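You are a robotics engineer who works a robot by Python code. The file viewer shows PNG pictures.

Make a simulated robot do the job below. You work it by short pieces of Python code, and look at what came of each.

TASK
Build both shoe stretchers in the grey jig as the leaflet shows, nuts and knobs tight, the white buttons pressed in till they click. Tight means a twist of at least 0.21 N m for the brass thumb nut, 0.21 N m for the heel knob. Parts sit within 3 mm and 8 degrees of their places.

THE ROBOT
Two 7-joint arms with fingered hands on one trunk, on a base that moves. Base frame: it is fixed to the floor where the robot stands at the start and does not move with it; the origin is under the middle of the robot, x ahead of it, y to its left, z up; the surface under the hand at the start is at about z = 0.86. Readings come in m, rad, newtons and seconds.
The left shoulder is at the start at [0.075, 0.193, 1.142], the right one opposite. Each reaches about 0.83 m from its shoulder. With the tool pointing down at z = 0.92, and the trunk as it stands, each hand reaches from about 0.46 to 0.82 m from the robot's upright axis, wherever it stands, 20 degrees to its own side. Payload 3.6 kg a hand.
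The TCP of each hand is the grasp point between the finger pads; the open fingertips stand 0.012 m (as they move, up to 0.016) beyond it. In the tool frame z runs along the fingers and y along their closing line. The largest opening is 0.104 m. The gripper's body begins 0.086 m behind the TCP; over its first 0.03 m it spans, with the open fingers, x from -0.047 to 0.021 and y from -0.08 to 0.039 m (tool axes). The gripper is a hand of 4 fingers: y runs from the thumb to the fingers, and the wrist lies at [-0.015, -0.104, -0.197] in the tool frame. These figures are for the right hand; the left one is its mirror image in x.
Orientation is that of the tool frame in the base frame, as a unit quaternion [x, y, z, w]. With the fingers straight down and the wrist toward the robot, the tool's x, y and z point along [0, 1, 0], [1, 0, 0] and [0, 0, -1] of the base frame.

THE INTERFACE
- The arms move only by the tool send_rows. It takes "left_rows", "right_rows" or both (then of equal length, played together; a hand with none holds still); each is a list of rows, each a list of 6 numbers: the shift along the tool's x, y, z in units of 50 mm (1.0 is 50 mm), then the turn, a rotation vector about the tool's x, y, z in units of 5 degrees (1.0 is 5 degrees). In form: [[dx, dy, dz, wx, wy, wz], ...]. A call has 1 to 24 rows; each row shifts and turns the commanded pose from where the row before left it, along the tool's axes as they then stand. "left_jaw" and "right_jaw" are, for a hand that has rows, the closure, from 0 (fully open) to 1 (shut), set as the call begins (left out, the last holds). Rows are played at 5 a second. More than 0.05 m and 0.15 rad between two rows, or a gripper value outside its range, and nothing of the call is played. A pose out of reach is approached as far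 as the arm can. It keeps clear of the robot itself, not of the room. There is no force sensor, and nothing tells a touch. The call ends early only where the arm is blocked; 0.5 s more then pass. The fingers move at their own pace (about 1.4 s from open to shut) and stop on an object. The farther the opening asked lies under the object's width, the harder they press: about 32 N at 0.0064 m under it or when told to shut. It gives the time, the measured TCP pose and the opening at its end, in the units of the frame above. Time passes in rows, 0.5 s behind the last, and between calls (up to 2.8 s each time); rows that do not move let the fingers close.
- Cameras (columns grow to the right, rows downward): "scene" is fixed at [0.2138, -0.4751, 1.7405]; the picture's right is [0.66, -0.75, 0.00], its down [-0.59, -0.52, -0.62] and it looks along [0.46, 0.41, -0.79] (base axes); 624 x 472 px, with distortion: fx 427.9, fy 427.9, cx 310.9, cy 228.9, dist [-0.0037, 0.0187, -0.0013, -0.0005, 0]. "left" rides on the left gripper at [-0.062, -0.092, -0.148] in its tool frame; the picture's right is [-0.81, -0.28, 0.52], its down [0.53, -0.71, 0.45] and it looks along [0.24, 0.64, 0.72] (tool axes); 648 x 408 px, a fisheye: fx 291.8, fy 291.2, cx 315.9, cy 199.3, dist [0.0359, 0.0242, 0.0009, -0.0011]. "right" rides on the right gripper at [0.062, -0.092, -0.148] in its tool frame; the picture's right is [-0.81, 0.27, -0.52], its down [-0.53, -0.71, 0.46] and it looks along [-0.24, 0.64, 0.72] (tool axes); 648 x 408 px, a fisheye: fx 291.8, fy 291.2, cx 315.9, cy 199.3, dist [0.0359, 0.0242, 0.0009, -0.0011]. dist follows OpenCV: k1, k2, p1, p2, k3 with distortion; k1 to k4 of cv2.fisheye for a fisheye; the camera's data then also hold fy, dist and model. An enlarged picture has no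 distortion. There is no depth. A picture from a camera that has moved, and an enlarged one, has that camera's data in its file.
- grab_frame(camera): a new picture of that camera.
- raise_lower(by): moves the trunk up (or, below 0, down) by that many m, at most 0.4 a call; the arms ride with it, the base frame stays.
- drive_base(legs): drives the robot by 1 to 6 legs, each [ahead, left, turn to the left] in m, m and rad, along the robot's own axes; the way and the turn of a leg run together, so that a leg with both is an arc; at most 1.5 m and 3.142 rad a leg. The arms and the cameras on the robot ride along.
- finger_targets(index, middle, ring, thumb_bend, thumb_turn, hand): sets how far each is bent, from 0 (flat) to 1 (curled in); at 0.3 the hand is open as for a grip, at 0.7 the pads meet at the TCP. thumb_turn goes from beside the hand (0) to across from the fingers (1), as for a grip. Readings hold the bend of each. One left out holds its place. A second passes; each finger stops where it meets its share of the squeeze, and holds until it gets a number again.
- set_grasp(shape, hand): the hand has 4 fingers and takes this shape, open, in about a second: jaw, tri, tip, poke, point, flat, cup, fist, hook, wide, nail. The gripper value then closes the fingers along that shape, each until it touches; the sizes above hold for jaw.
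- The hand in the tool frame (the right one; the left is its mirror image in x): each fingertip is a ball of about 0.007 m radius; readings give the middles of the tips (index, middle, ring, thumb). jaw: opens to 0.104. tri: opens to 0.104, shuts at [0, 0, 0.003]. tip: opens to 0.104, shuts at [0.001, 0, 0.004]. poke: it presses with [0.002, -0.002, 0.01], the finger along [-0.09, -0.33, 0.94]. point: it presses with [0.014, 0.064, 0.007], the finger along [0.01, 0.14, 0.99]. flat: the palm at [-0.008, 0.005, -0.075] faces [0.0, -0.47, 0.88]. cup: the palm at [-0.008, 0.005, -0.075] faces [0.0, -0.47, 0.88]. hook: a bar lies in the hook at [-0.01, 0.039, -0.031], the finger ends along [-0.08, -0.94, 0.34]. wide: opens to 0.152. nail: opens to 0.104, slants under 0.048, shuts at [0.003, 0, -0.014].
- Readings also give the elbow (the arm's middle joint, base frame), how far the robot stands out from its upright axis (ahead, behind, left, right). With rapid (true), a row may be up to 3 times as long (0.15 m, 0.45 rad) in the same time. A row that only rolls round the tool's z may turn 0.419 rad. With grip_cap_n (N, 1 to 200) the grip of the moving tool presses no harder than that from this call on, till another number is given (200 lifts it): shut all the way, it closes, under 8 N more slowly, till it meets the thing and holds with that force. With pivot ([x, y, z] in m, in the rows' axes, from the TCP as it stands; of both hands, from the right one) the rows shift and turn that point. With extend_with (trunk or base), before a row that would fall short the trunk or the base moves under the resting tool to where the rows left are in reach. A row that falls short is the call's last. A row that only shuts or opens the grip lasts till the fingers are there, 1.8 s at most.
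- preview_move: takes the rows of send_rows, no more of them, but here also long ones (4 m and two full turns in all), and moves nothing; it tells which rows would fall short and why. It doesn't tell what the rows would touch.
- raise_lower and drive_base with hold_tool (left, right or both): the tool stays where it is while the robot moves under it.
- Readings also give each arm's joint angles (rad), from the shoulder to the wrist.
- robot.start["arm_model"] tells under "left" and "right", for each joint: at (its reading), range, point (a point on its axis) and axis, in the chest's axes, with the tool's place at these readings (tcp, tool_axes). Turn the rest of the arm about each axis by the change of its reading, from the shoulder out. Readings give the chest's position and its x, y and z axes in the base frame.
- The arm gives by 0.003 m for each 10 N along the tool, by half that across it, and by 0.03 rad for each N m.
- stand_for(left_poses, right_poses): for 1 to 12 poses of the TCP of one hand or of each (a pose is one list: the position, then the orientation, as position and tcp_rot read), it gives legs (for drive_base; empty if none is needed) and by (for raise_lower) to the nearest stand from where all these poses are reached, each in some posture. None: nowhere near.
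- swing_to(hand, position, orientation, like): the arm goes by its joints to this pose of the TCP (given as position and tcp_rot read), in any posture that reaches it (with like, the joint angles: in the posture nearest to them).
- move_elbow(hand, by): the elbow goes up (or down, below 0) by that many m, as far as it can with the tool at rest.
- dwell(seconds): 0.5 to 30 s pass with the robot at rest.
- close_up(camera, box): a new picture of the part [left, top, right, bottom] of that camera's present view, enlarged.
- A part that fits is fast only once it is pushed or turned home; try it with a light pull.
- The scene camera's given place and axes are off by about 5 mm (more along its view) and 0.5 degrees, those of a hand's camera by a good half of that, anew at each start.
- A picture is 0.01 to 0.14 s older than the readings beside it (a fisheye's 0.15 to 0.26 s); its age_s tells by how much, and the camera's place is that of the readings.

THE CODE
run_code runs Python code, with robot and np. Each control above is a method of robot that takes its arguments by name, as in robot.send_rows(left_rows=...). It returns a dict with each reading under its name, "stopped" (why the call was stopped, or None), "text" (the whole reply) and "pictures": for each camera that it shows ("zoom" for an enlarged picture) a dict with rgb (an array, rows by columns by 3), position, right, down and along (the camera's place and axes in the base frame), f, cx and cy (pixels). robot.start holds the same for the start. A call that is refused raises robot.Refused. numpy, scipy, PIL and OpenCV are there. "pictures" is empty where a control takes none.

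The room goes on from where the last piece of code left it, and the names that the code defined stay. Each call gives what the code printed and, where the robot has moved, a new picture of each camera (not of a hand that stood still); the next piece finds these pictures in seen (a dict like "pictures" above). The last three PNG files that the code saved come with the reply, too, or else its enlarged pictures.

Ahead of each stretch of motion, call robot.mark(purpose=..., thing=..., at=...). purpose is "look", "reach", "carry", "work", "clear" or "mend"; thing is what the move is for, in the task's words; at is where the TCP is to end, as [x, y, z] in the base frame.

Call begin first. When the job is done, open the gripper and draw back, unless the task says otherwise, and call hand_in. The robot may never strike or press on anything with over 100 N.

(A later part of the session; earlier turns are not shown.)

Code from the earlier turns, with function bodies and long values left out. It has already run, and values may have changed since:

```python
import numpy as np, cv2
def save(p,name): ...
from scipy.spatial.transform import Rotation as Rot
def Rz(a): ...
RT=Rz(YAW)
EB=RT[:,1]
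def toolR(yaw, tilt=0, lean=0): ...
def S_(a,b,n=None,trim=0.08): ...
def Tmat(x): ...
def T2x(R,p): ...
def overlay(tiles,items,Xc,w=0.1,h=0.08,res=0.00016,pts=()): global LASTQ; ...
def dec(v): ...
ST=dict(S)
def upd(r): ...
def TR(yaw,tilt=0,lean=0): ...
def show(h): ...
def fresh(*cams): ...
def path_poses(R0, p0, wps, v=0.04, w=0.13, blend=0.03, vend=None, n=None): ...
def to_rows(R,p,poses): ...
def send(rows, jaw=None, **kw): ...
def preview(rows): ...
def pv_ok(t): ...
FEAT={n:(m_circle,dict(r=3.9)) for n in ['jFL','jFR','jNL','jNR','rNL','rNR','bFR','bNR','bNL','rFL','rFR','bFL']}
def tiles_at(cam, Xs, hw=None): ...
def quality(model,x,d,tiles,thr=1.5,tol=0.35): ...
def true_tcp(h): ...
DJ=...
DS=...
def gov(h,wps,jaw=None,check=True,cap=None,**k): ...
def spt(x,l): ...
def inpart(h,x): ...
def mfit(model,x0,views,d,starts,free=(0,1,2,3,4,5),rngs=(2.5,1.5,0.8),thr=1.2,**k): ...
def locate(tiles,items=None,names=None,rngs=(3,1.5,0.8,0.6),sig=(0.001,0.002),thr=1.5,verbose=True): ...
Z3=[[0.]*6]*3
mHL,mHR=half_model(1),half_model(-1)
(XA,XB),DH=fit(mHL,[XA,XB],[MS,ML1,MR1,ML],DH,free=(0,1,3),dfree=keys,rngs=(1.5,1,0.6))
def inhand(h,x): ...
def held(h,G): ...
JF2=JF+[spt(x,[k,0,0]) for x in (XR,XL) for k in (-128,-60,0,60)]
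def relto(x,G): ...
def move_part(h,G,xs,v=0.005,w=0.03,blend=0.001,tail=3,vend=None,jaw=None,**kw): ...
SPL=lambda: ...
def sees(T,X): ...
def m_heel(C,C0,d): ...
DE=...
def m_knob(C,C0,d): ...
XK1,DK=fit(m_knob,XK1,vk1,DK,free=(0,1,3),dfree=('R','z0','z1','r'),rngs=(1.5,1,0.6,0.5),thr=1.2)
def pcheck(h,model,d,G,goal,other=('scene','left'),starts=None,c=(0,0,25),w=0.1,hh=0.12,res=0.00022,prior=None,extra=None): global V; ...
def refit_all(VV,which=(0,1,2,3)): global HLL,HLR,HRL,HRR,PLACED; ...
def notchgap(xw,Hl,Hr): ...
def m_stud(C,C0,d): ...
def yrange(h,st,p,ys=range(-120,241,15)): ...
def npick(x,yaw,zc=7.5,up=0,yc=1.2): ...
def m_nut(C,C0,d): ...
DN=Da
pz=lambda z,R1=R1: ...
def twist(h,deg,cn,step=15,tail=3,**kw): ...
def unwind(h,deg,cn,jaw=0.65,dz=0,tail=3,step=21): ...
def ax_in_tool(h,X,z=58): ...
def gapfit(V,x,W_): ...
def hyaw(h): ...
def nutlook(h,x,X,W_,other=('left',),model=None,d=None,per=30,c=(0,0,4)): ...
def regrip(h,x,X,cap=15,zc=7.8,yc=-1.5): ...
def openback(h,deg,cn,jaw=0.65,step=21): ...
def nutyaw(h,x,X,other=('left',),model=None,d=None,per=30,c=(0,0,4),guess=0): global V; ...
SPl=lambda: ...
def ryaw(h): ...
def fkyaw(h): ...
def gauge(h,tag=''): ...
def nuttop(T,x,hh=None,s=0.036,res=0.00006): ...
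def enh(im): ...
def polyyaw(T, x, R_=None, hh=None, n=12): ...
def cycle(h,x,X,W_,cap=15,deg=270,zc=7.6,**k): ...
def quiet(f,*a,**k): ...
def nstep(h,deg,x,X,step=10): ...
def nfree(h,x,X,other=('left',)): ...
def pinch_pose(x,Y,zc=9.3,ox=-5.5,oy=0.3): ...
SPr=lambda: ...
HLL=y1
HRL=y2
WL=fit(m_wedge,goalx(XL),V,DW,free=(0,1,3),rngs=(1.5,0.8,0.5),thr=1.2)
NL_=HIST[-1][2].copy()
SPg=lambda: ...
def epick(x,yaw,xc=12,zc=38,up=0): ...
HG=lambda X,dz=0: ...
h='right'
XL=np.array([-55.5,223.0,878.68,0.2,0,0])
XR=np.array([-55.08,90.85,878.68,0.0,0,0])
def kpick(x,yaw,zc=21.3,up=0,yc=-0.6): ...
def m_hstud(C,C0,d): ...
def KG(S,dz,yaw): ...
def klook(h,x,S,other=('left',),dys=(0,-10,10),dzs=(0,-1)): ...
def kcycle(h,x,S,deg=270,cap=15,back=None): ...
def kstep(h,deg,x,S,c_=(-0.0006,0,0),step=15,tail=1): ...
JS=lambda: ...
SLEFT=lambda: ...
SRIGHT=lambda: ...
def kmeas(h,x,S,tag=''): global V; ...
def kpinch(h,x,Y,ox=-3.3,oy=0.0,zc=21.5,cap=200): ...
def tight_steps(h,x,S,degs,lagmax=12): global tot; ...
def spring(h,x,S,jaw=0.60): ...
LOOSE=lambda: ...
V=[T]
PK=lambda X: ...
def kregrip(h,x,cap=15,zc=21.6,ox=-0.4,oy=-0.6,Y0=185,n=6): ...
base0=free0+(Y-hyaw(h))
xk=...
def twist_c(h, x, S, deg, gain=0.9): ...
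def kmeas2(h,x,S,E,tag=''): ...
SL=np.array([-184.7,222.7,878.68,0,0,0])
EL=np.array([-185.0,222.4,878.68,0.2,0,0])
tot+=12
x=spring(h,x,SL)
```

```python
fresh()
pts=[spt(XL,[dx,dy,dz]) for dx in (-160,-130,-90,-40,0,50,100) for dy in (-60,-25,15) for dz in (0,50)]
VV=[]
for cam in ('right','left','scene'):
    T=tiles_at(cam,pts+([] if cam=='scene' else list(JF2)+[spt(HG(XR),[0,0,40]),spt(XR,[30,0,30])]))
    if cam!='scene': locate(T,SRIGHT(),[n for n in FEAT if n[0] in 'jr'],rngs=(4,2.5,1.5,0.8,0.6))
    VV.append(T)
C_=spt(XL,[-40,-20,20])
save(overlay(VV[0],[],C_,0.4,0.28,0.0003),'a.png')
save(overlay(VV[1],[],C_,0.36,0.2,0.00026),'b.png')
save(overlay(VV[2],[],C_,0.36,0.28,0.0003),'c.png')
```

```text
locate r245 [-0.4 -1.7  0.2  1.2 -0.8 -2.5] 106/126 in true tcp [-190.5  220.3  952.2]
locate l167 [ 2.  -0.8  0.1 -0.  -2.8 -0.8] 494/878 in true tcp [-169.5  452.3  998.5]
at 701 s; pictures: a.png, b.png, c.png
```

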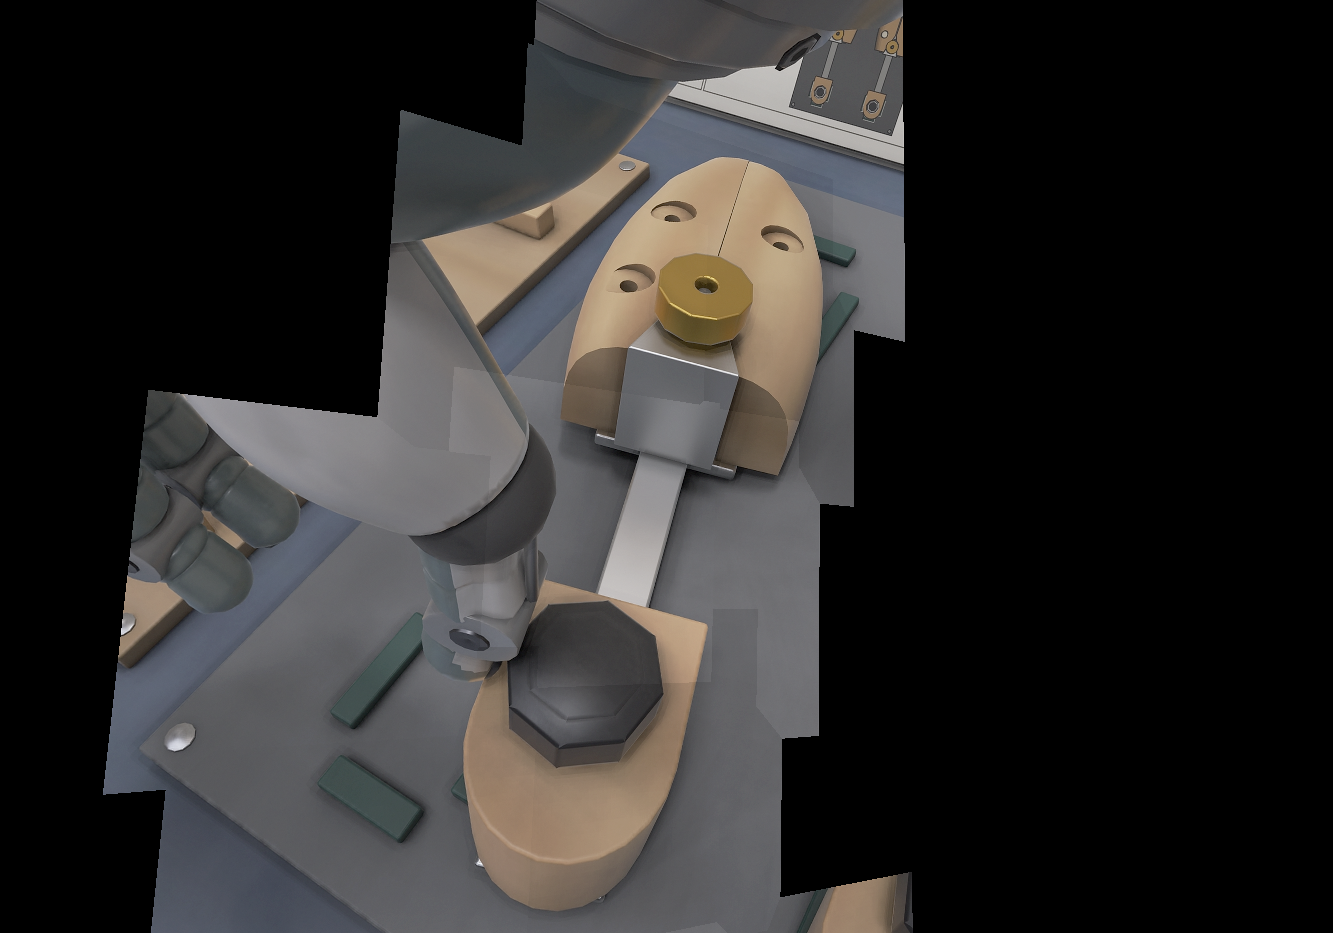

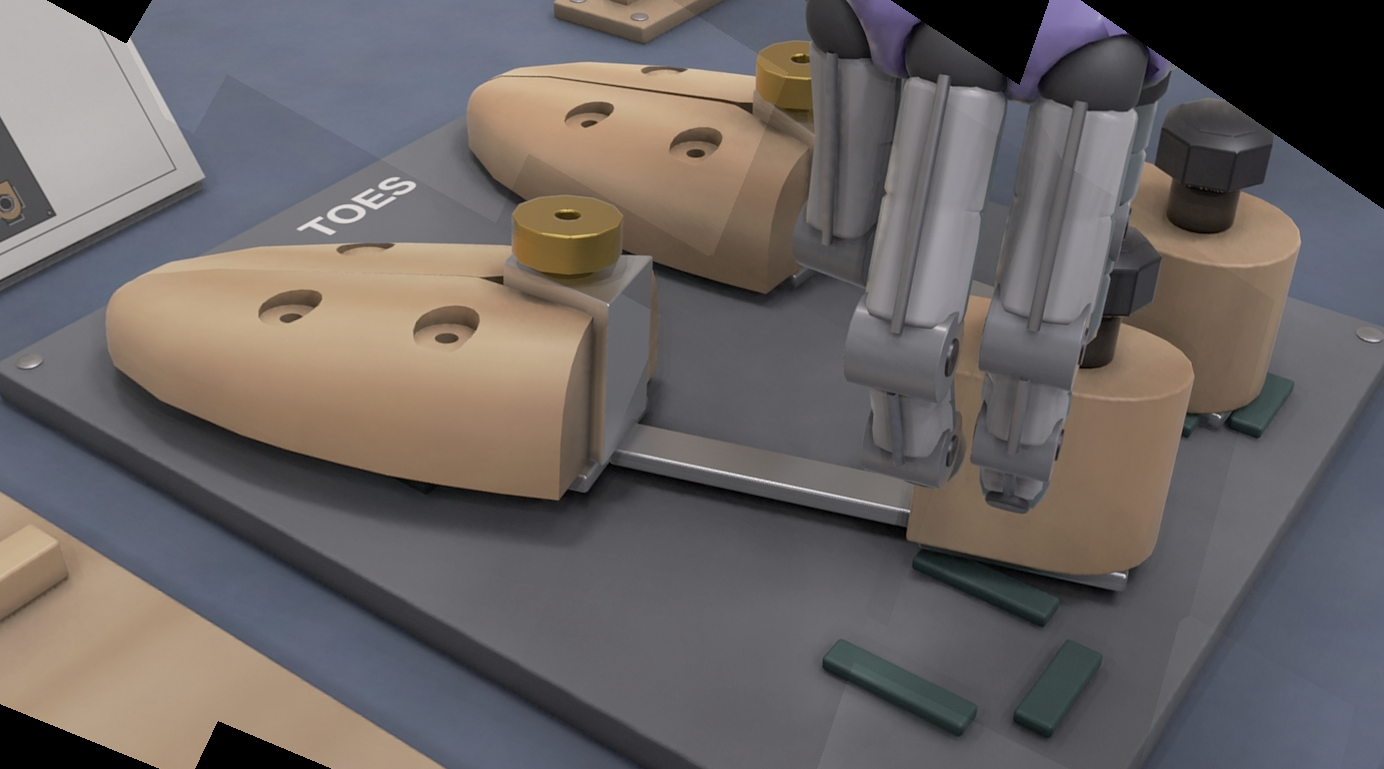

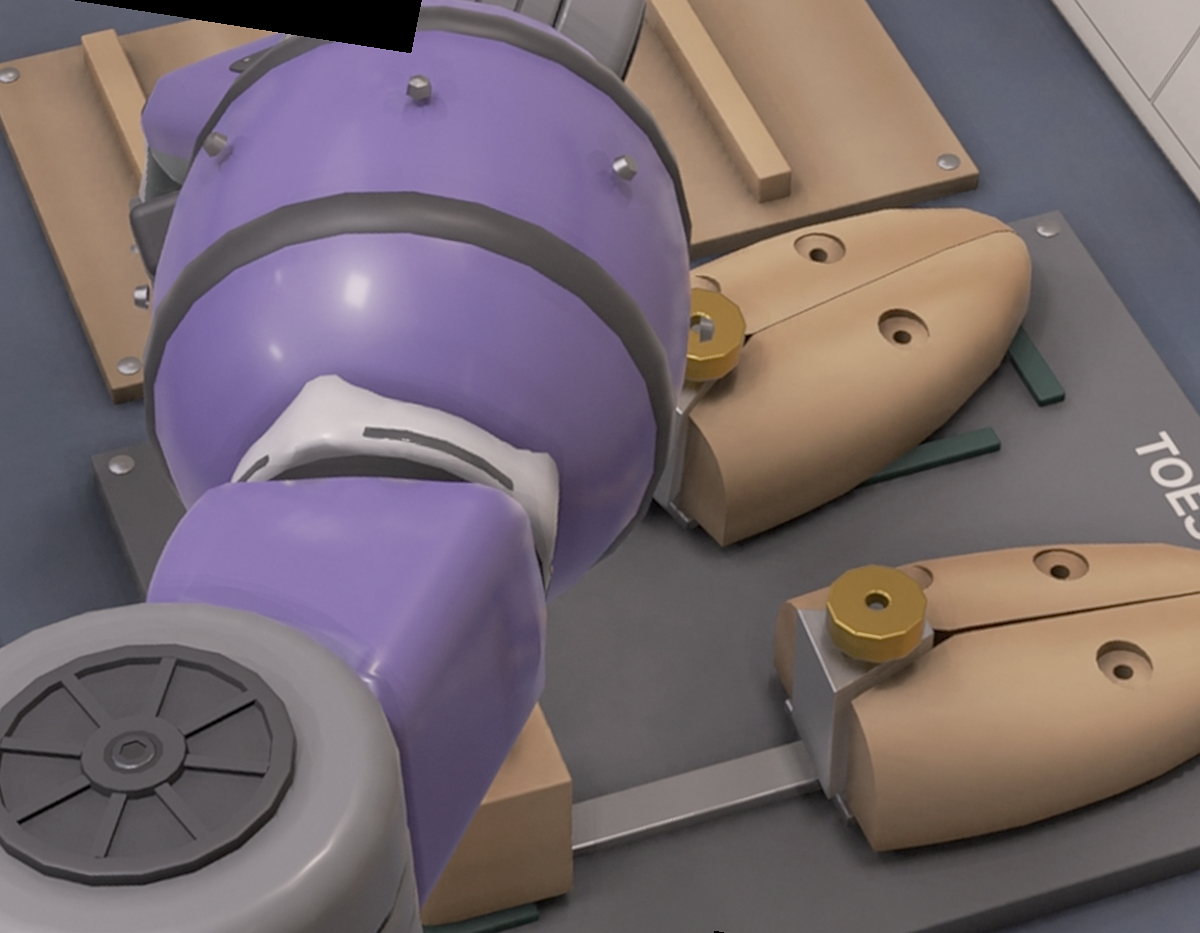

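```python
def compose(X,rel): 
    R,p=Tmat(X); Rr=Rot.from_euler('ZYX',rel[3:],degrees=True).as_matrix(); return T2x(R@Rr,p+R@np.array(rel[:3])/1000)
XL0=np.array([-55.45,222.9,878.68,0.21,0,0])
RELS={'HL':relto(HLL,XL0),'HR':relto(HRL,XL0),'W':relto(WL,XL0),'N':relto(NL_,XL0),'E':np.array([-128.4,0,0,0,0,0.])}
print(RELS)
best=[]
for yw in (14,17,20,23):
    for b0 in (205,212,219,226):
        for a0 in (-66,-60,-54):
            X_=np.array([a0,b0,881.5,yw,0,0.])
            best.append((sum(quality(m,compose(X_,RELS[k]),d,T,tol=1.5).mean() for T in VV[:2] for m,k,d in ((m_nut,'N',DN),)),X_))
best.sort(key=lambda b:-b[0]); print(best[:3])
xn=mfit(m_nut,compose(best[0][1],RELS['N']),VV,DN,[np.r_[dx,dy,0,dw,0,0] for dx in (-3,0,3) for dy in (-3,0,3) for dw in (0,15)],rngs=(4,2.5,1.5,0.8)); print(xn)
save(np.hstack([overlay(v,[(m_nut,xn,DN)],spt(xn,[0,0,5]),0.09,0.09,0.0002) for v in VV]),'a.png')
```

```text
{'HL': array([ 0.13,  0.91,  0.23, -0.34,  0.16,  0.14]), 'HR': array([-0.29,  1.03,  0.06, -0.43,  0.12,  0.17]), 'W': array([0.21, 0.48, 0.  , 0.05, 0.  , 0.  ]), 'N': array([ 0.35, -0.32, 45.9 , 22.29,  0.  ,  0.  ]), 'E': array([-128.4,    0. ,    0. ,    0. ,    0. ,    0. ])}
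[(np.float64(1.1818181818181817), array([-60. , 212. , 881.5,  20. ,   0. ,   0. ])), (np.float64(1.1590909090909092), array([-66. , 212. , 881.5,  20. ,   0. ,   0. ])), (np.float64(1.153066812705367), array([-66. , 212. , 881.5,  17. ,   0. ,   0. ]))]
fit [[-62.17, 211.49, 927.74, 41.06, -3.96, 6.94]] {} ['77/83 in, med 0.08', '72/88 in, med 0.08', '25/83 in, med 0.42']
[-62.168  211.4925 927.7371  41.0588  -3.9579   6.9363]
at 701 s; pictures: a.png
```

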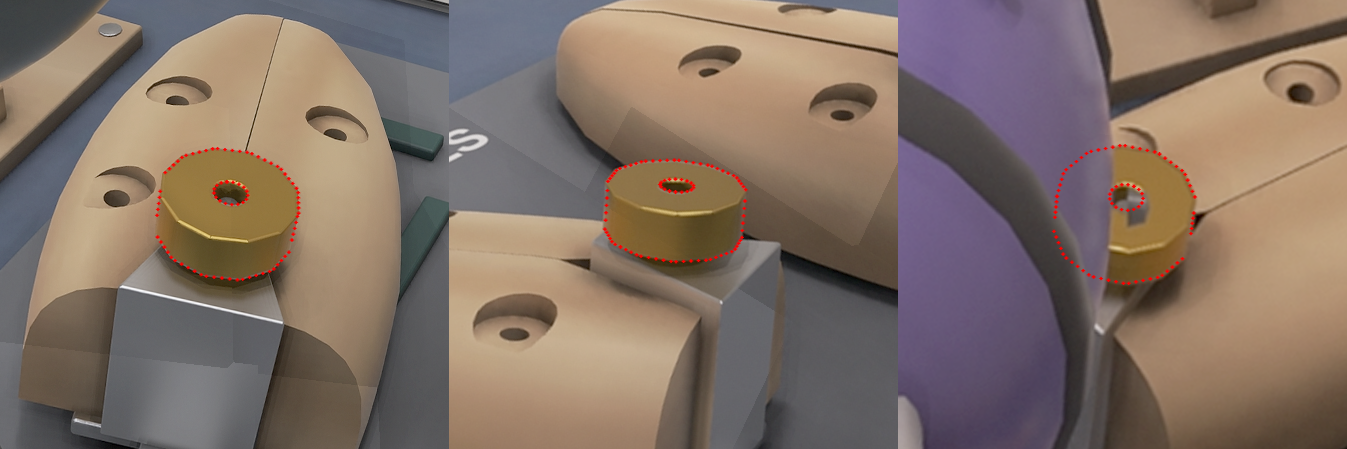

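```python
def mk_asm(parts):
    def m(C,C0,d):
        L=[]
        for mod,rel,dd in parts:
            Rr=Rot.from_euler('ZYX',rel[3:],degrees=True).as_matrix(); t=np.array(rel[:3],float); Cl=(C-t)@Rr
            L+=[l@Rr.T+t for l in mod(Cl,Cl,dd)]
        return L
    return m
def m_bar(C,C0,d):
    w=DS['bw']; L=[S_([-96,s*w,0],[-18,s*w,0],14) for s in (-1,1)]
    s=1 if dec(C[1])>0 else -1
    if dec(abs(C[1])-w)>5: L.append(S_([-96,s*w,-DS['t']],[-18,s*w,-DS['t']],10))
    return L
RELS['HL'][:]=[0,0.3,0,0,0,0]; RELS['HR'][:]=[0,0.3,0,0,0,0]; RELS['W'][:]=0; RELS['N'][:]=[0,0,45.9,22.3,0,0]; RELS['K']=np.array([-128.23,0,47.4,108,0,0.])
def partsL(): return [(mHL,RELS['HL'],DH),(mHR,RELS['HR'],DH),(m_nut,RELS['N'],DN),(m_heel,RELS['E'],DE),(m_knob,RELS['K'],DK),(m_bar,np.zeros(6),{})]
m_asmL=mk_asm(partsL())
Rn,pn=Tmat(xn); Rs=Rn@Rz(np.radians(-22.3)); X0=T2x(Rs,pn-Rs@np.array([0,0,0.0459])); print(X0)
XA=mfit(m_asmL,X0,VV[:2],{},[np.r_[0,0,0,dw,dp,0] for dw in (-3,-1.5,0,1.5,3) for dp in (0,1)],rngs=(4,2.5,1.5,0.8)); print(XA)
xk=mfit(m_knob,compose(XA,RELS['K']),VV[:2],DK,[np.r_[0,0,0,dw,0,0] for dw in (-15,-7,0,7,15)],rngs=(2,1.2,0.7),prior=[2,2,1,10,1,1]); print('knob',relto(xk,XA))
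xn=mfit(m_nut,compose(XA,RELS['N']),VV[:2],DN,[np.r_[0,0,0,dw,0,0] for dw in (-10,0,10)],rngs=(2,1.2,0.7),prior=[2,2,1,10,1,1]); print('nut',relto(xn,XA))
save(overlay(VV[0],[(m_asmL,XA,{})],C_,0.24,0.26,0.00026),'a.png'); save(overlay(VV[1],[(m_asmL,XA,{})],C_,0.36,0.2,0.00026),'b.png')
print(inpart(h,xk)); print(DJ)
```

```text
[-63.4375 217.738  882.2817  18.9269  -1.0397   7.9137]
fit [[-63.89, 218.12, 882.46, 18.25, -0.71, 8.23]] {} ['352/655 in, med 0.22', '372/747 in, med 0.21']
[-63.8929 218.1208 882.4631  18.2483  -0.7138   8.226 ]
fit [[-184.35, 172.22, 927.92, 129.07, -8.41, -3.09]] {} ['87/146 in, med 0.18', '71/152 in, med 0.17']
knob [-128.2     0.92   47.42  110.47   -0.96    0.49]
fit [[-62.22, 211.53, 927.79, 41.26, -4.05, 6.94]] {} ['80/83 in, med 0.07', '71/88 in, med 0.09']
nut [ 0.09 -0.23 45.83 23.23 -0.15 -0.35]
[[ 72.5 -32.4   8.6]
 [ 64.1 -48.3   9.4]
 [ 34.9 -47.6  73.7]
 [ 22.1 -11.4  18.3]]
{'lane': np.float64(66.14374187244505), 'h': np.float64(3.1410782444688445), 'gf': np.float64(24.74164178945515), 'gr': np.float64(16.73357538339238), 'w': np.float64(8.34930936308087), 'xf': np.float64(129.6688807501666), 'xr': -129.3, 's0': np.float64(29.968840220755393), 's1': np.float64(109.83439519165209), 'r0': np.float64(-122.41596300034954), 'r1': np.float64(-86.6589000413164), 'lf': np.float64(19.98127925448918), 'lr': np.float64(13.955956642800064)}
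at 701 s; pictures: a.png, b.png
```

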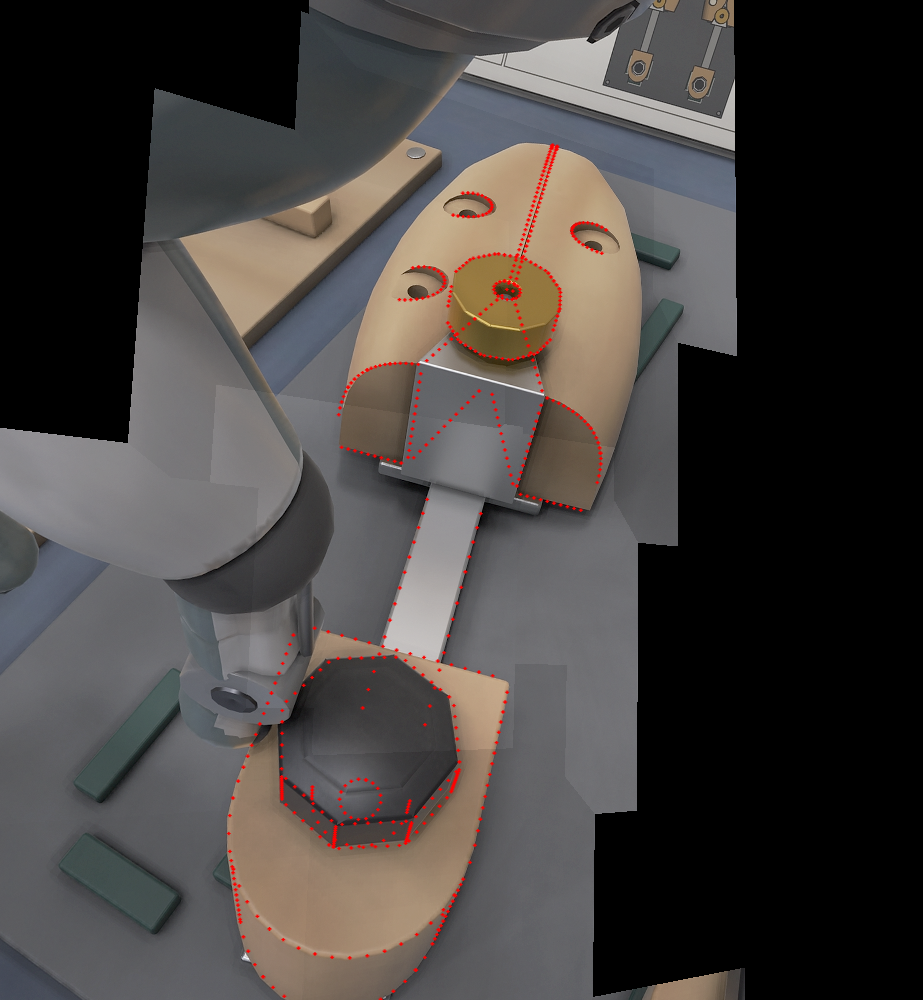

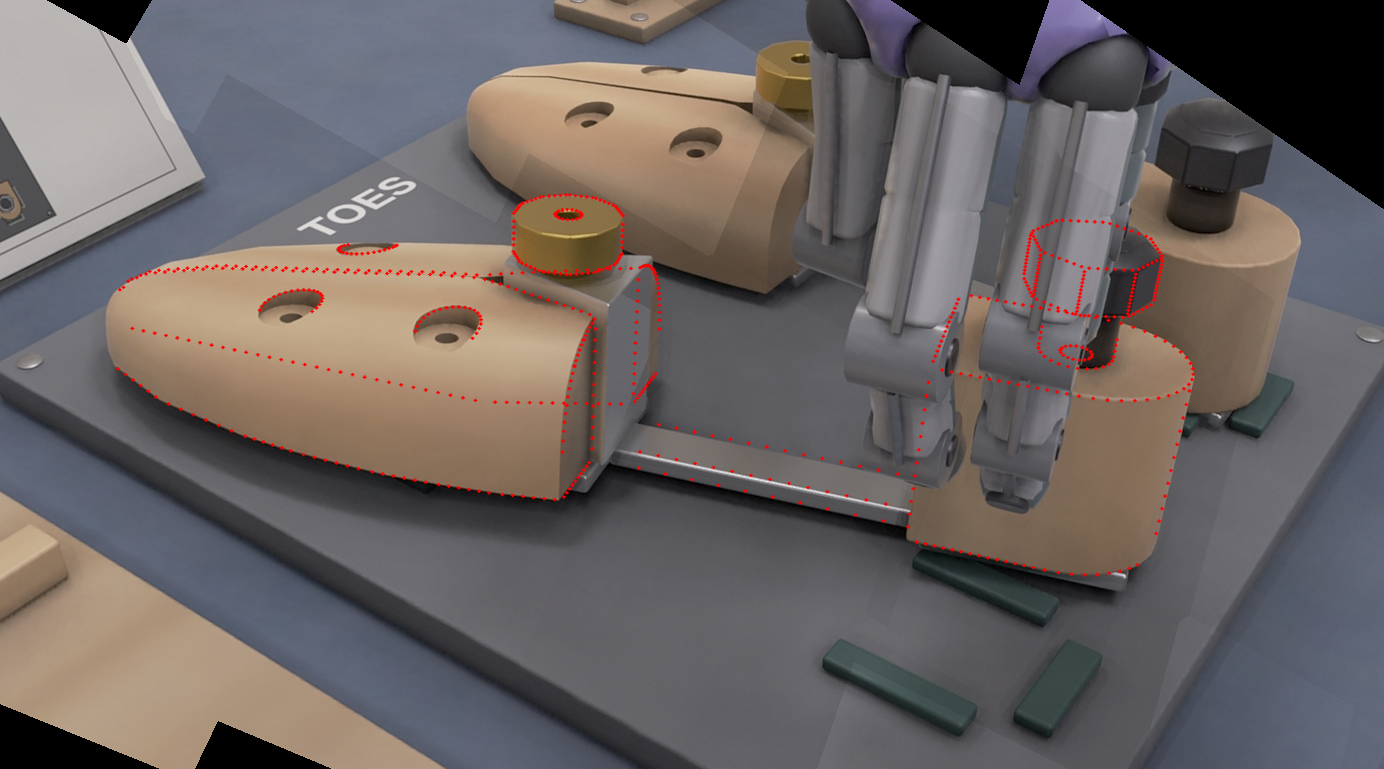

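```python
R0,p0=true_tcp(h)
p1=spt(XA,[0,0,53.6+3.6+30]); R1=TR(18.3)
robot.mark(purpose='mend',thing='shoe stretcher',at=[float(v) for v in spt(XA,[0,0,57.2])])
pa=p0+EB*0.007+[0,0,0.004]; pb=p0+EB*0.009+[0,0,0.032]; pc=np.array([*(p1[:2]+0.25*(p0[:2]-p1[:2])),0.985])
rows=to_rows(R0,p0,path_poses(R0,p0,[(pa,R0),(pb,R0),(pc,TR(30)),(p1,R1)],v=0.02,w=0.14,blend=0.008))+Z3
t=preview({h:rows}); print(len(rows),t); assert pv_ok(t)
send({h:rows},{h:1-0.042/0.104}); fresh(); show(h)
def alook(X0,m=None,starts=None,rngs=(4,2.5,1.5,0.8),static=None,cams=('right','left')):
    global VV
    m=m or m_asmL; fresh(*cams); VV=[]
    pts=[spt(X0,[dx,dy,dz]) for dx in (-150,-110,-60,0,50,110) for dy in (-30,30) for dz in (0,50)]
    for cam in cams:
        T=tiles_at(cam,pts+list(JF2)+[spt(HG(XR),[0,0,40]),spt(XR,[30,0,30])])
        locate(T,static or SRIGHT(),[n for n in FEAT if n[0] in 'jr'],rngs=(4,2.5,1.5,0.8,0.6)); VV.append(T)
    X=mfit(m,X0,VV,{},starts or [np.zeros(6)],rngs=rngs)
    save(np.hstack([overlay(T,[(m,X,{})],spt(X,[-25,0,20]),0.3,0.26,0.00032) for T in VV]),'a.png'); return X
XA=alook(XA,starts=[np.r_[0,0,dz,0,0,dr] for dz,dr in ((0,0),(-0.7,-2),(-1.3,-4),(-1,-7))]); print(XA)
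```

```text
17 every row is in reach
right fingertips at the last pose, as now bent (base frame): [[0.76, 0.222, 0.965], [0.761, 0.205, 0.965], [0.727, 0.187, 1.025], [0.704, 0.213, 0.966]]
right tcp [-59.  201.8 969.6] yaw,tilt,side [17.89  0.32 -0.17] w 0.0417 bend [0.54, 0.54, 0.95, 0.55, 1.0] q [2.491, 0.351, -2.044, 1.609, 1.337, -0.864, 1.114] t 704.8
locate r246 [-0.6 -0.8  1.5 -0.5 -0.3 -4.5] 494/683 in true tcp [-59.2 204.3 968.4]
locate l168 [ 1.4 -1.4  0.1 -0.6 -1.5  0.5] 540/900 in true tcp [-169.2  452.   999. ]
fit [[-64.27, 217.55, 882.65, 18.52, -0.62, 7.46]] {} ['333/748 in, med 0.19', '454/747 in, med 0.21']
[-64.2657 217.5543 882.6538  18.515   -0.6216   7.4618]
at 705 s; pictures: scene, right, a.png
```

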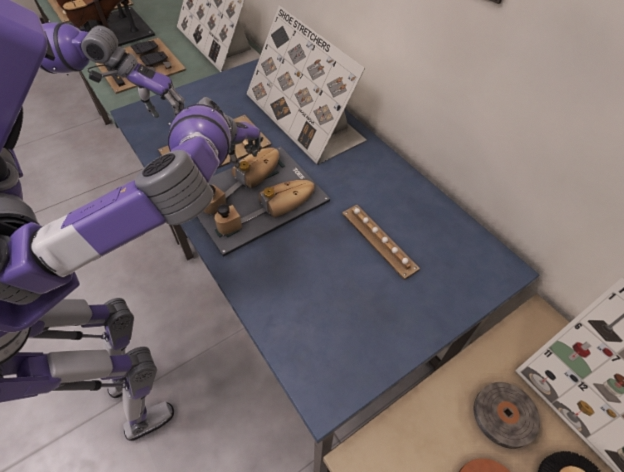

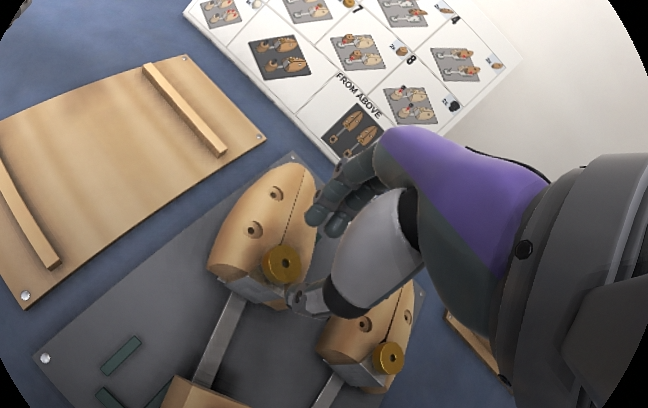

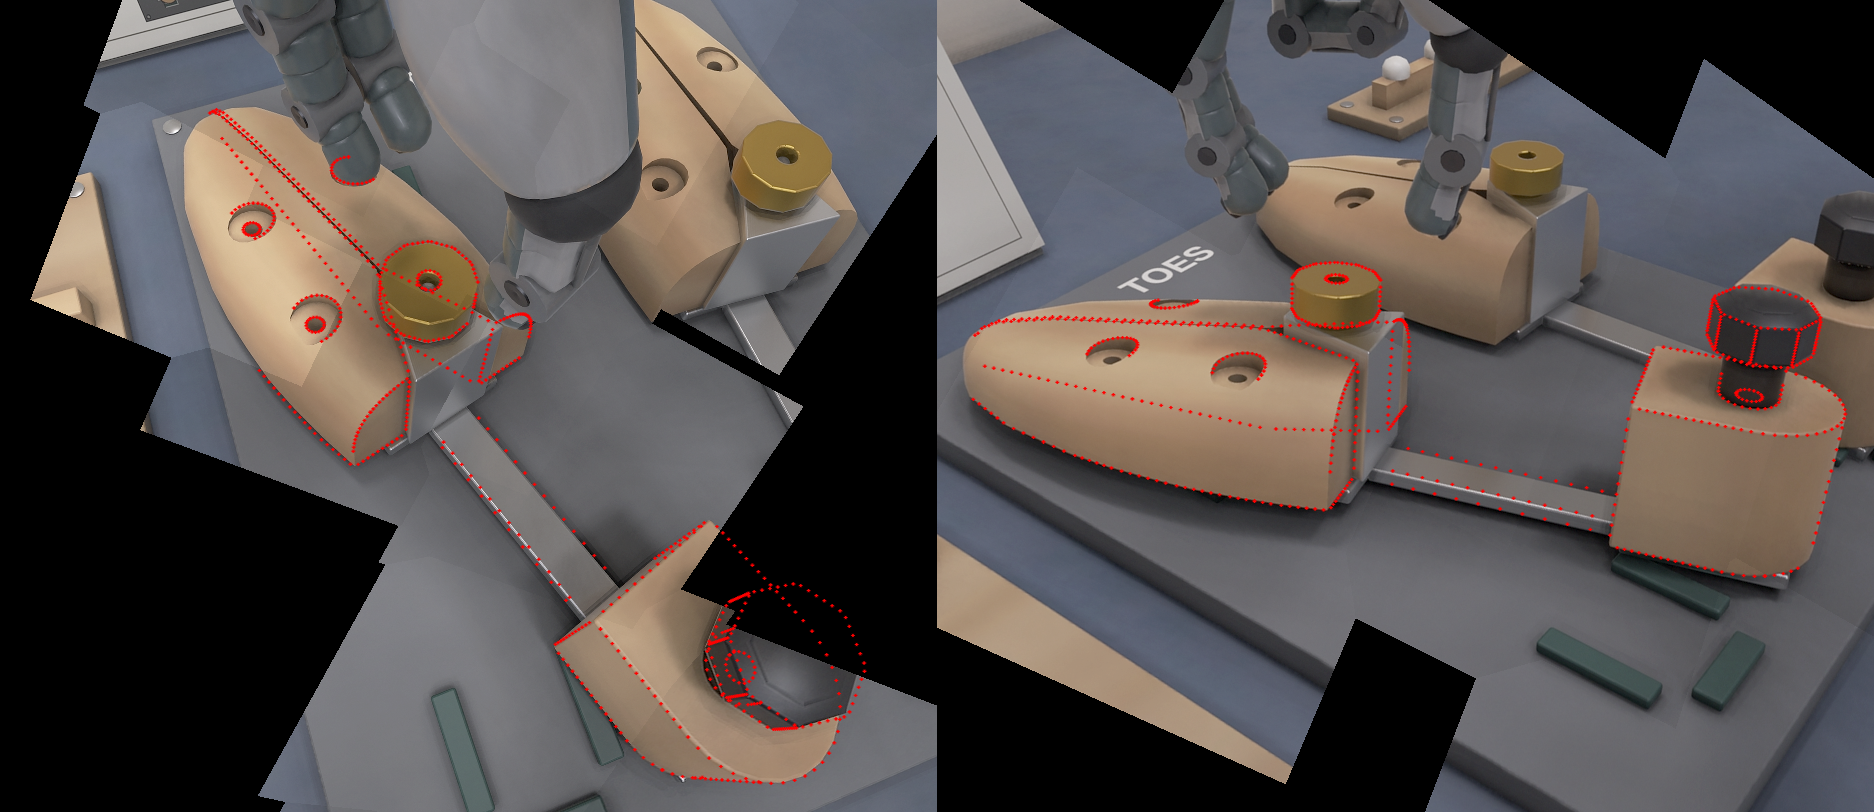

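```python
xn=mfit(m_nut,compose(XA,RELS['N']),VV,DN,[np.r_[0,0,0,dw,0,0] for dw in (-3,0,3)],rngs=(2,1.2,0.7),prior=[2,2,1,10,1,1]); print('nut',relto(xn,XA))
def apick(XA,xn,up=0,yc=-1.0,zc=7.6):
    Rs,_=Tmat(XA); R=Rs@toolR(0); return spt(xn,[0,0,zc+up])-R@np.array([0,yc/1000,0.0036]),R
gov(h,[apick(XA,xn,up=14),apick(XA,xn,up=1.5)],v=0.008,w=0.05,vend=0.003,blend=0.003,jaw=1-0.038/0.104)
send({h:Z3[:1]}) if False else None
XA=alook(XA,rngs=(2,1.2,0.8))
xn=mfit(m_nut,xn,VV,DN,[np.zeros(6)],rngs=(2,1.2,0.7),prior=[2,2,1,10,1,1])
R,p=true_tcp(h); print('nut in tool',np.round(R.T@(spt(xn,[0,0,7.6])-p)*1000,1)); print(inpart(h,xn))
save(np.hstack([overlay(v,[(m_nut,xn,DN)],spt(xn,[0,0,5]),0.09,0.08,0.00014) for v in VV]),'b.png')
```

```text
fit [[-63.47, 212.24, 928.67, 41.8, -4.09, 6.47]] {} ['75/83 in, med 0.08', '62/88 in, med 0.15']
nut [-0.43  0.73 46.32 23.51 -0.55 -0.14]
right tcp [-62.5 210.  942.3] yaw,tilt,side [18.26  0.51  7.85] w 0.0352 bend [0.55, 0.55, 0.95, 0.57, 1.0] q [2.398, 0.412, -2.021, 1.621, 1.297, -0.747, 1.145] t 706.5
locate r247 [ 0.2 -2.3  0.7  1.9 -1.4 -3.1] 464/645 in true tcp [-62.8 211.9 942.2]
locate l169 [ 1.5 -1.2  0.3 -0.4 -1.5  0.4] 516/893 in true tcp [-169.1  452.   998.8]
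fit [[-64.21, 217.53, 882.6, 18.49, -0.62, 7.59]] {} ['284/713 in, med 0.23', '455/747 in, med 0.20']
fit [[-63.26, 212.04, 928.48, 41.88, -4.18, 6.47]] {} ['69/83 in, med 0.09', '65/88 in, med 0.14']
nut in tool [-1.5 -0.6  6. ]
[[ 28.3  -1.8   9.2]
 [ 21.1 -17.7   8.6]
 [-14.1 -20.2  69.2]
 [-22.8  11.6  10.8]]
at 706 s; pictures: scene, right, a.png, b.png
```

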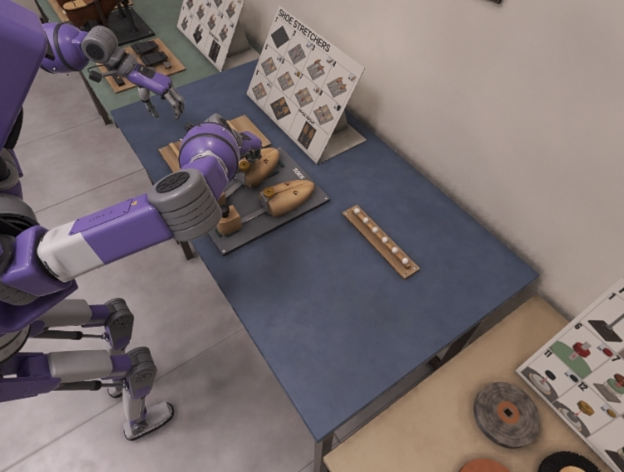

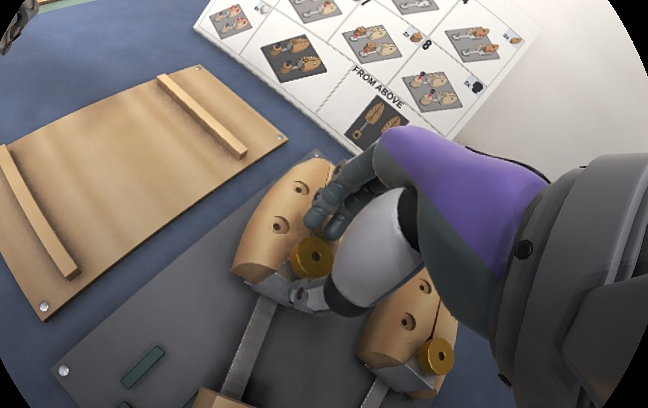

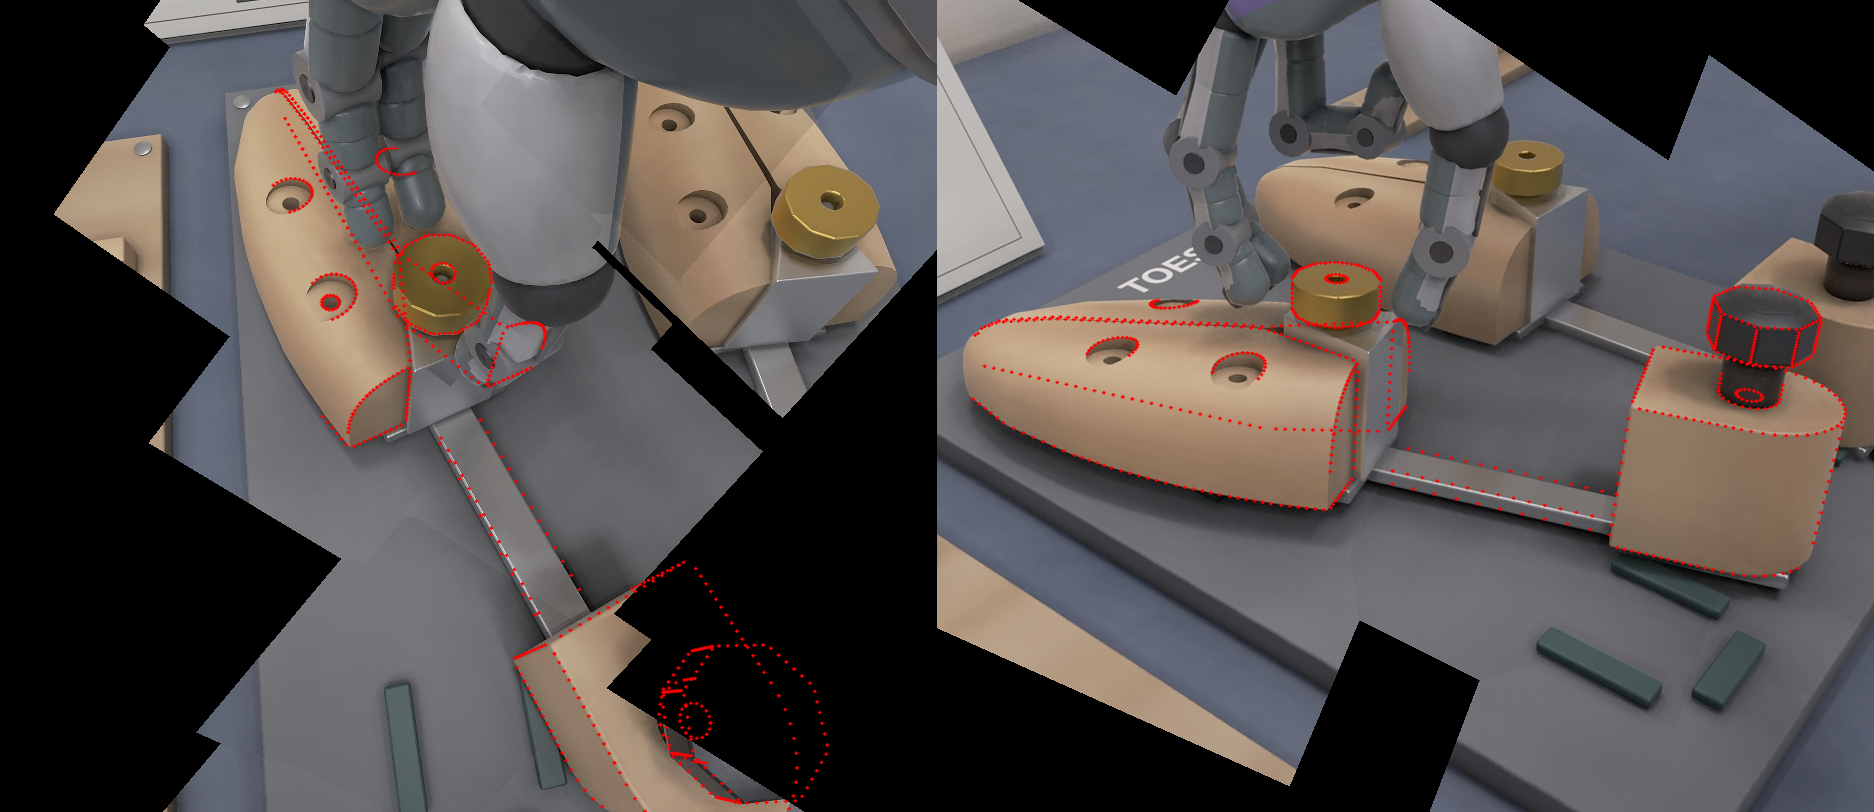

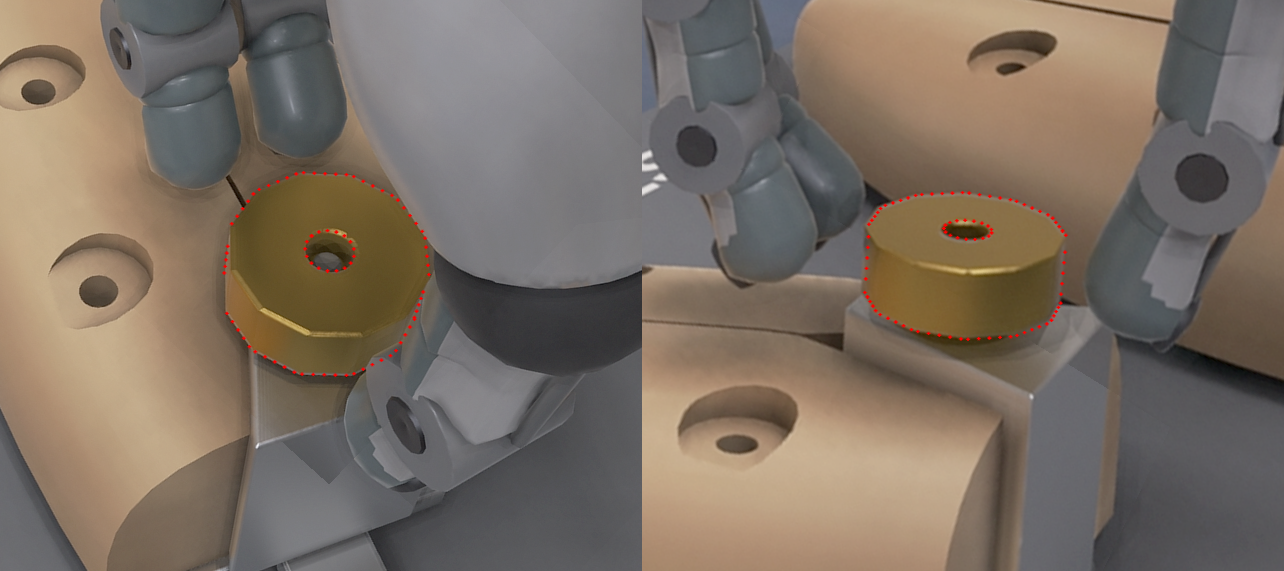

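```python
R,p=true_tcp(h); p1,R1=apick(XA,xn,yc=-1.0,zc=7.0); rows=to_rows(R,p,[(p1,R1)]); print(np.round(np.array(rows[0])*[50,50,50,5,5,5],1))
send({h:rows+[[0.]*6]*7},{h:1.0},grip_cap_n=26); fresh(h); show(h); print(ST[h+'_fingertips'])
XA=alook(XA,rngs=(3,2,1.2,0.8),starts=[np.zeros(6),np.r_[0,0,0,0,0,-2],np.r_[0,0,0,1,0,0],np.r_[0,0,0,-1,0,0]])
print(inpart(h,compose(XA,[0,0,45.9,0,0,0])))
```

```text
[-1.5  0.4  3.   0.  -0.3  0.2]
right tcp [-63.6 208.5 938.9] yaw,tilt,side [18.25  0.67  7.85] w 0.0151 bend [0.63, 0.63, 1.0, 0.63, 1.0] q [2.391, 0.414, -2.023, 1.623, 1.285, -0.744, 1.15] t 708.4
[[0.0083, 0.0148, 0.0042], [-0.0093, 0.0163, 0.005], [-0.0253, -0.0059, -0.0652], [-0.0004, -0.017, 0.0031]]
locate r248 [-0.7 -2.   1.   1.5 -0.3 -1.5] 455/647 in true tcp [-62.8 211.  938.1]
locate l170 [ 1.7 -0.7  0.4  0.4 -1.9 -0.6] 538/921 in true tcp [-169.2  452.3  998.4]
fit [[-64.19, 217.38, 882.4, 18.43, -0.57, 7.92]] {} ['311/713 in, med 0.20', '440/747 in, med 0.21']
[[ 14.6   9.6   6. ]
 [ 16.2  -8.    5.2]
 [ -6.2 -24.   75.4]
 [-17.2   0.8   7.1]]
at 708 s; pictures: scene, right, a.png
```

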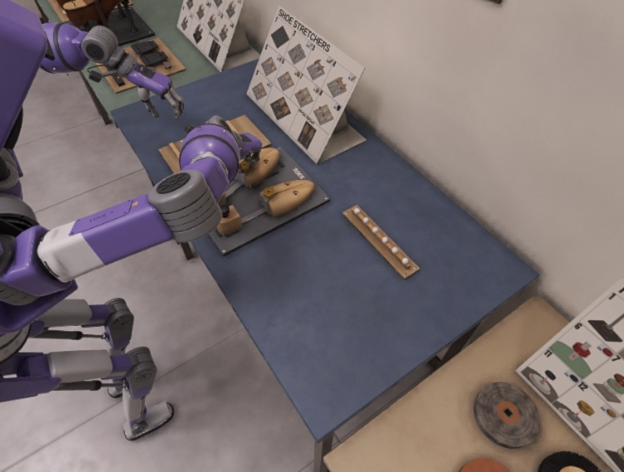

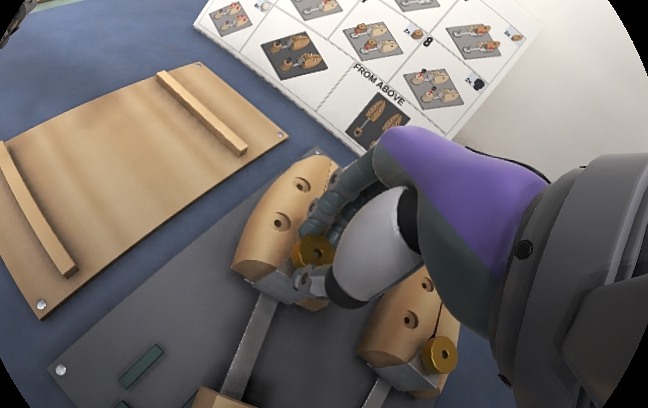

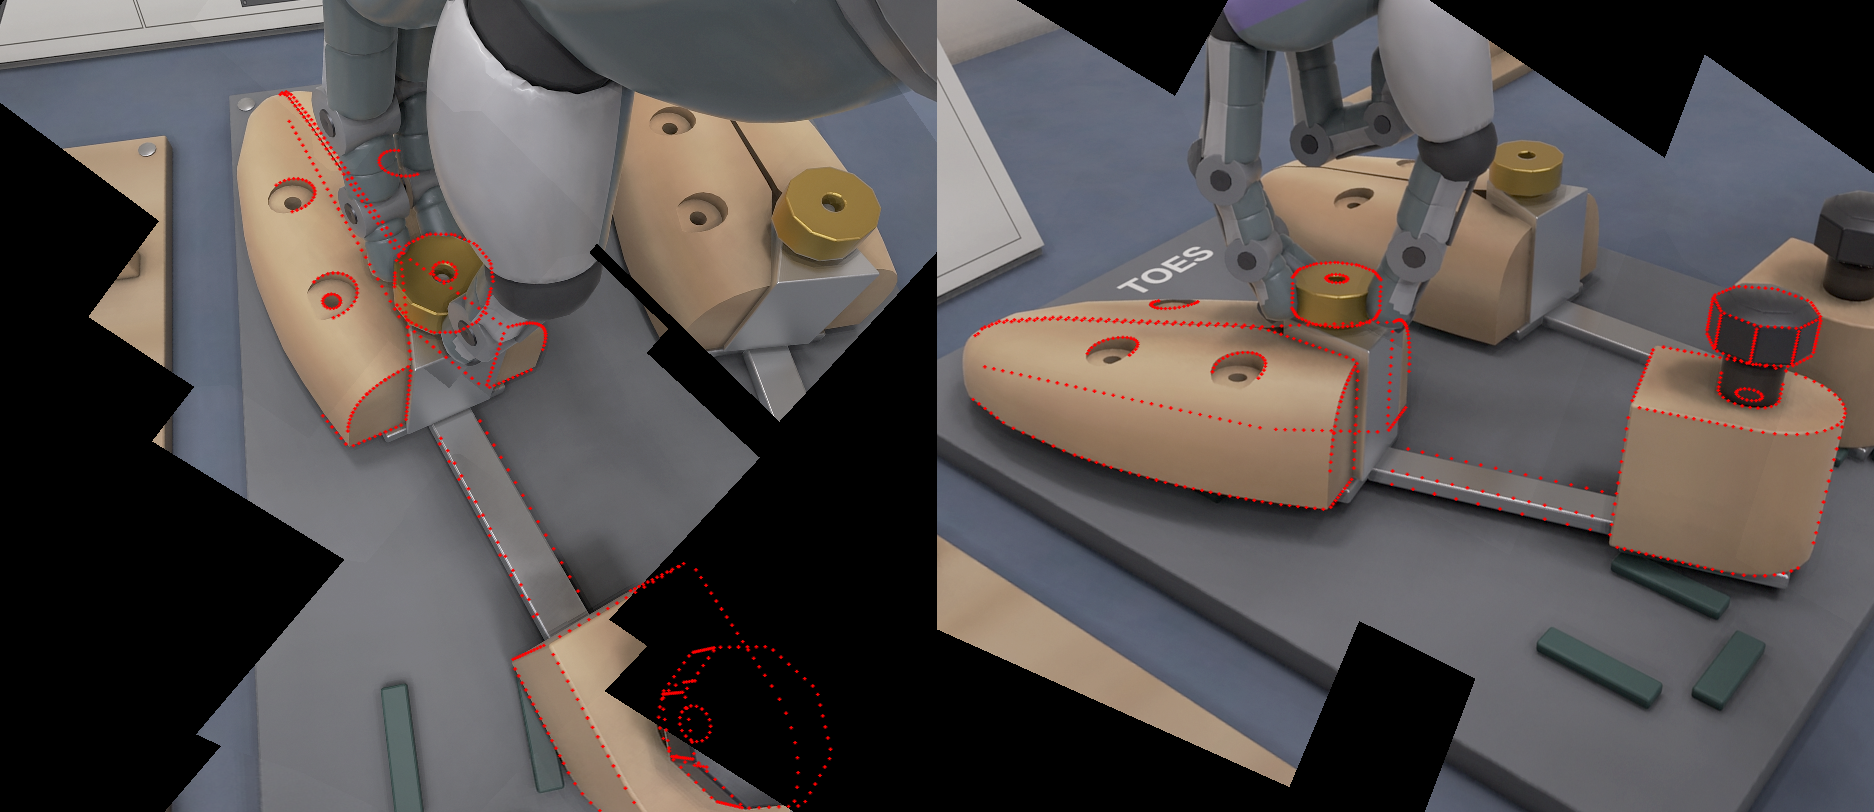

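```python
G=inhand(h,XA)
move_part(h,G,[np.array([-63.5,215.5,887,18.4,-0.3,4.5]),np.array([-62.3,213,890,18.4,0,0.])],v=0.003,w=0.03,blend=0.002,tail=2)
XA=alook(held(h,G),rngs=(4,2.5,1.5,0.8),starts=[np.r_[0,0,dz,0,dp,0] for dz in (0,-1.5) for dp in (0,-1.5,-3,1.5)])
print('in-hand',relto(XA,held(h,G)),ST[h+'_fingertips'])
```

```text
right tcp [-62.5 214.  944.1] yaw,tilt,side [18.29 -0.26 -0.4 ] w 0.0146 bend [0.63, 0.63, 1.0, 0.63, 1.0] q [2.445, 0.316, -2.059, 1.599, 1.286, -0.848, 1.161] t 710.3
locate r250 [-0.5 -0.4  1.5  0.8 -1.1 -4.5] 529/701 in true tcp [-62.1 214.6 943. ]
locate l171 [ 0.9  0.1  0.3 -3.3  1.3  0.9] 523/878 in true tcp [-168.6  452.2  998.5]
fit [[-61.42, 213.39, 886.19, 19.07, -0.37, 0.13]] {} ['294/719 in, med 0.22', '432/747 in, med 0.18']
in-hand [ 0.49  0.18 -0.73  0.73 -0.78  0.53] [[0.0083, 0.0148, 0.0042], [-0.008, 0.0159, 0.0044], [-0.0253, -0.0052, -0.0657], [-0.0004, -0.017, 0.0031]]
at 711 s; pictures: scene, right, a.png
```

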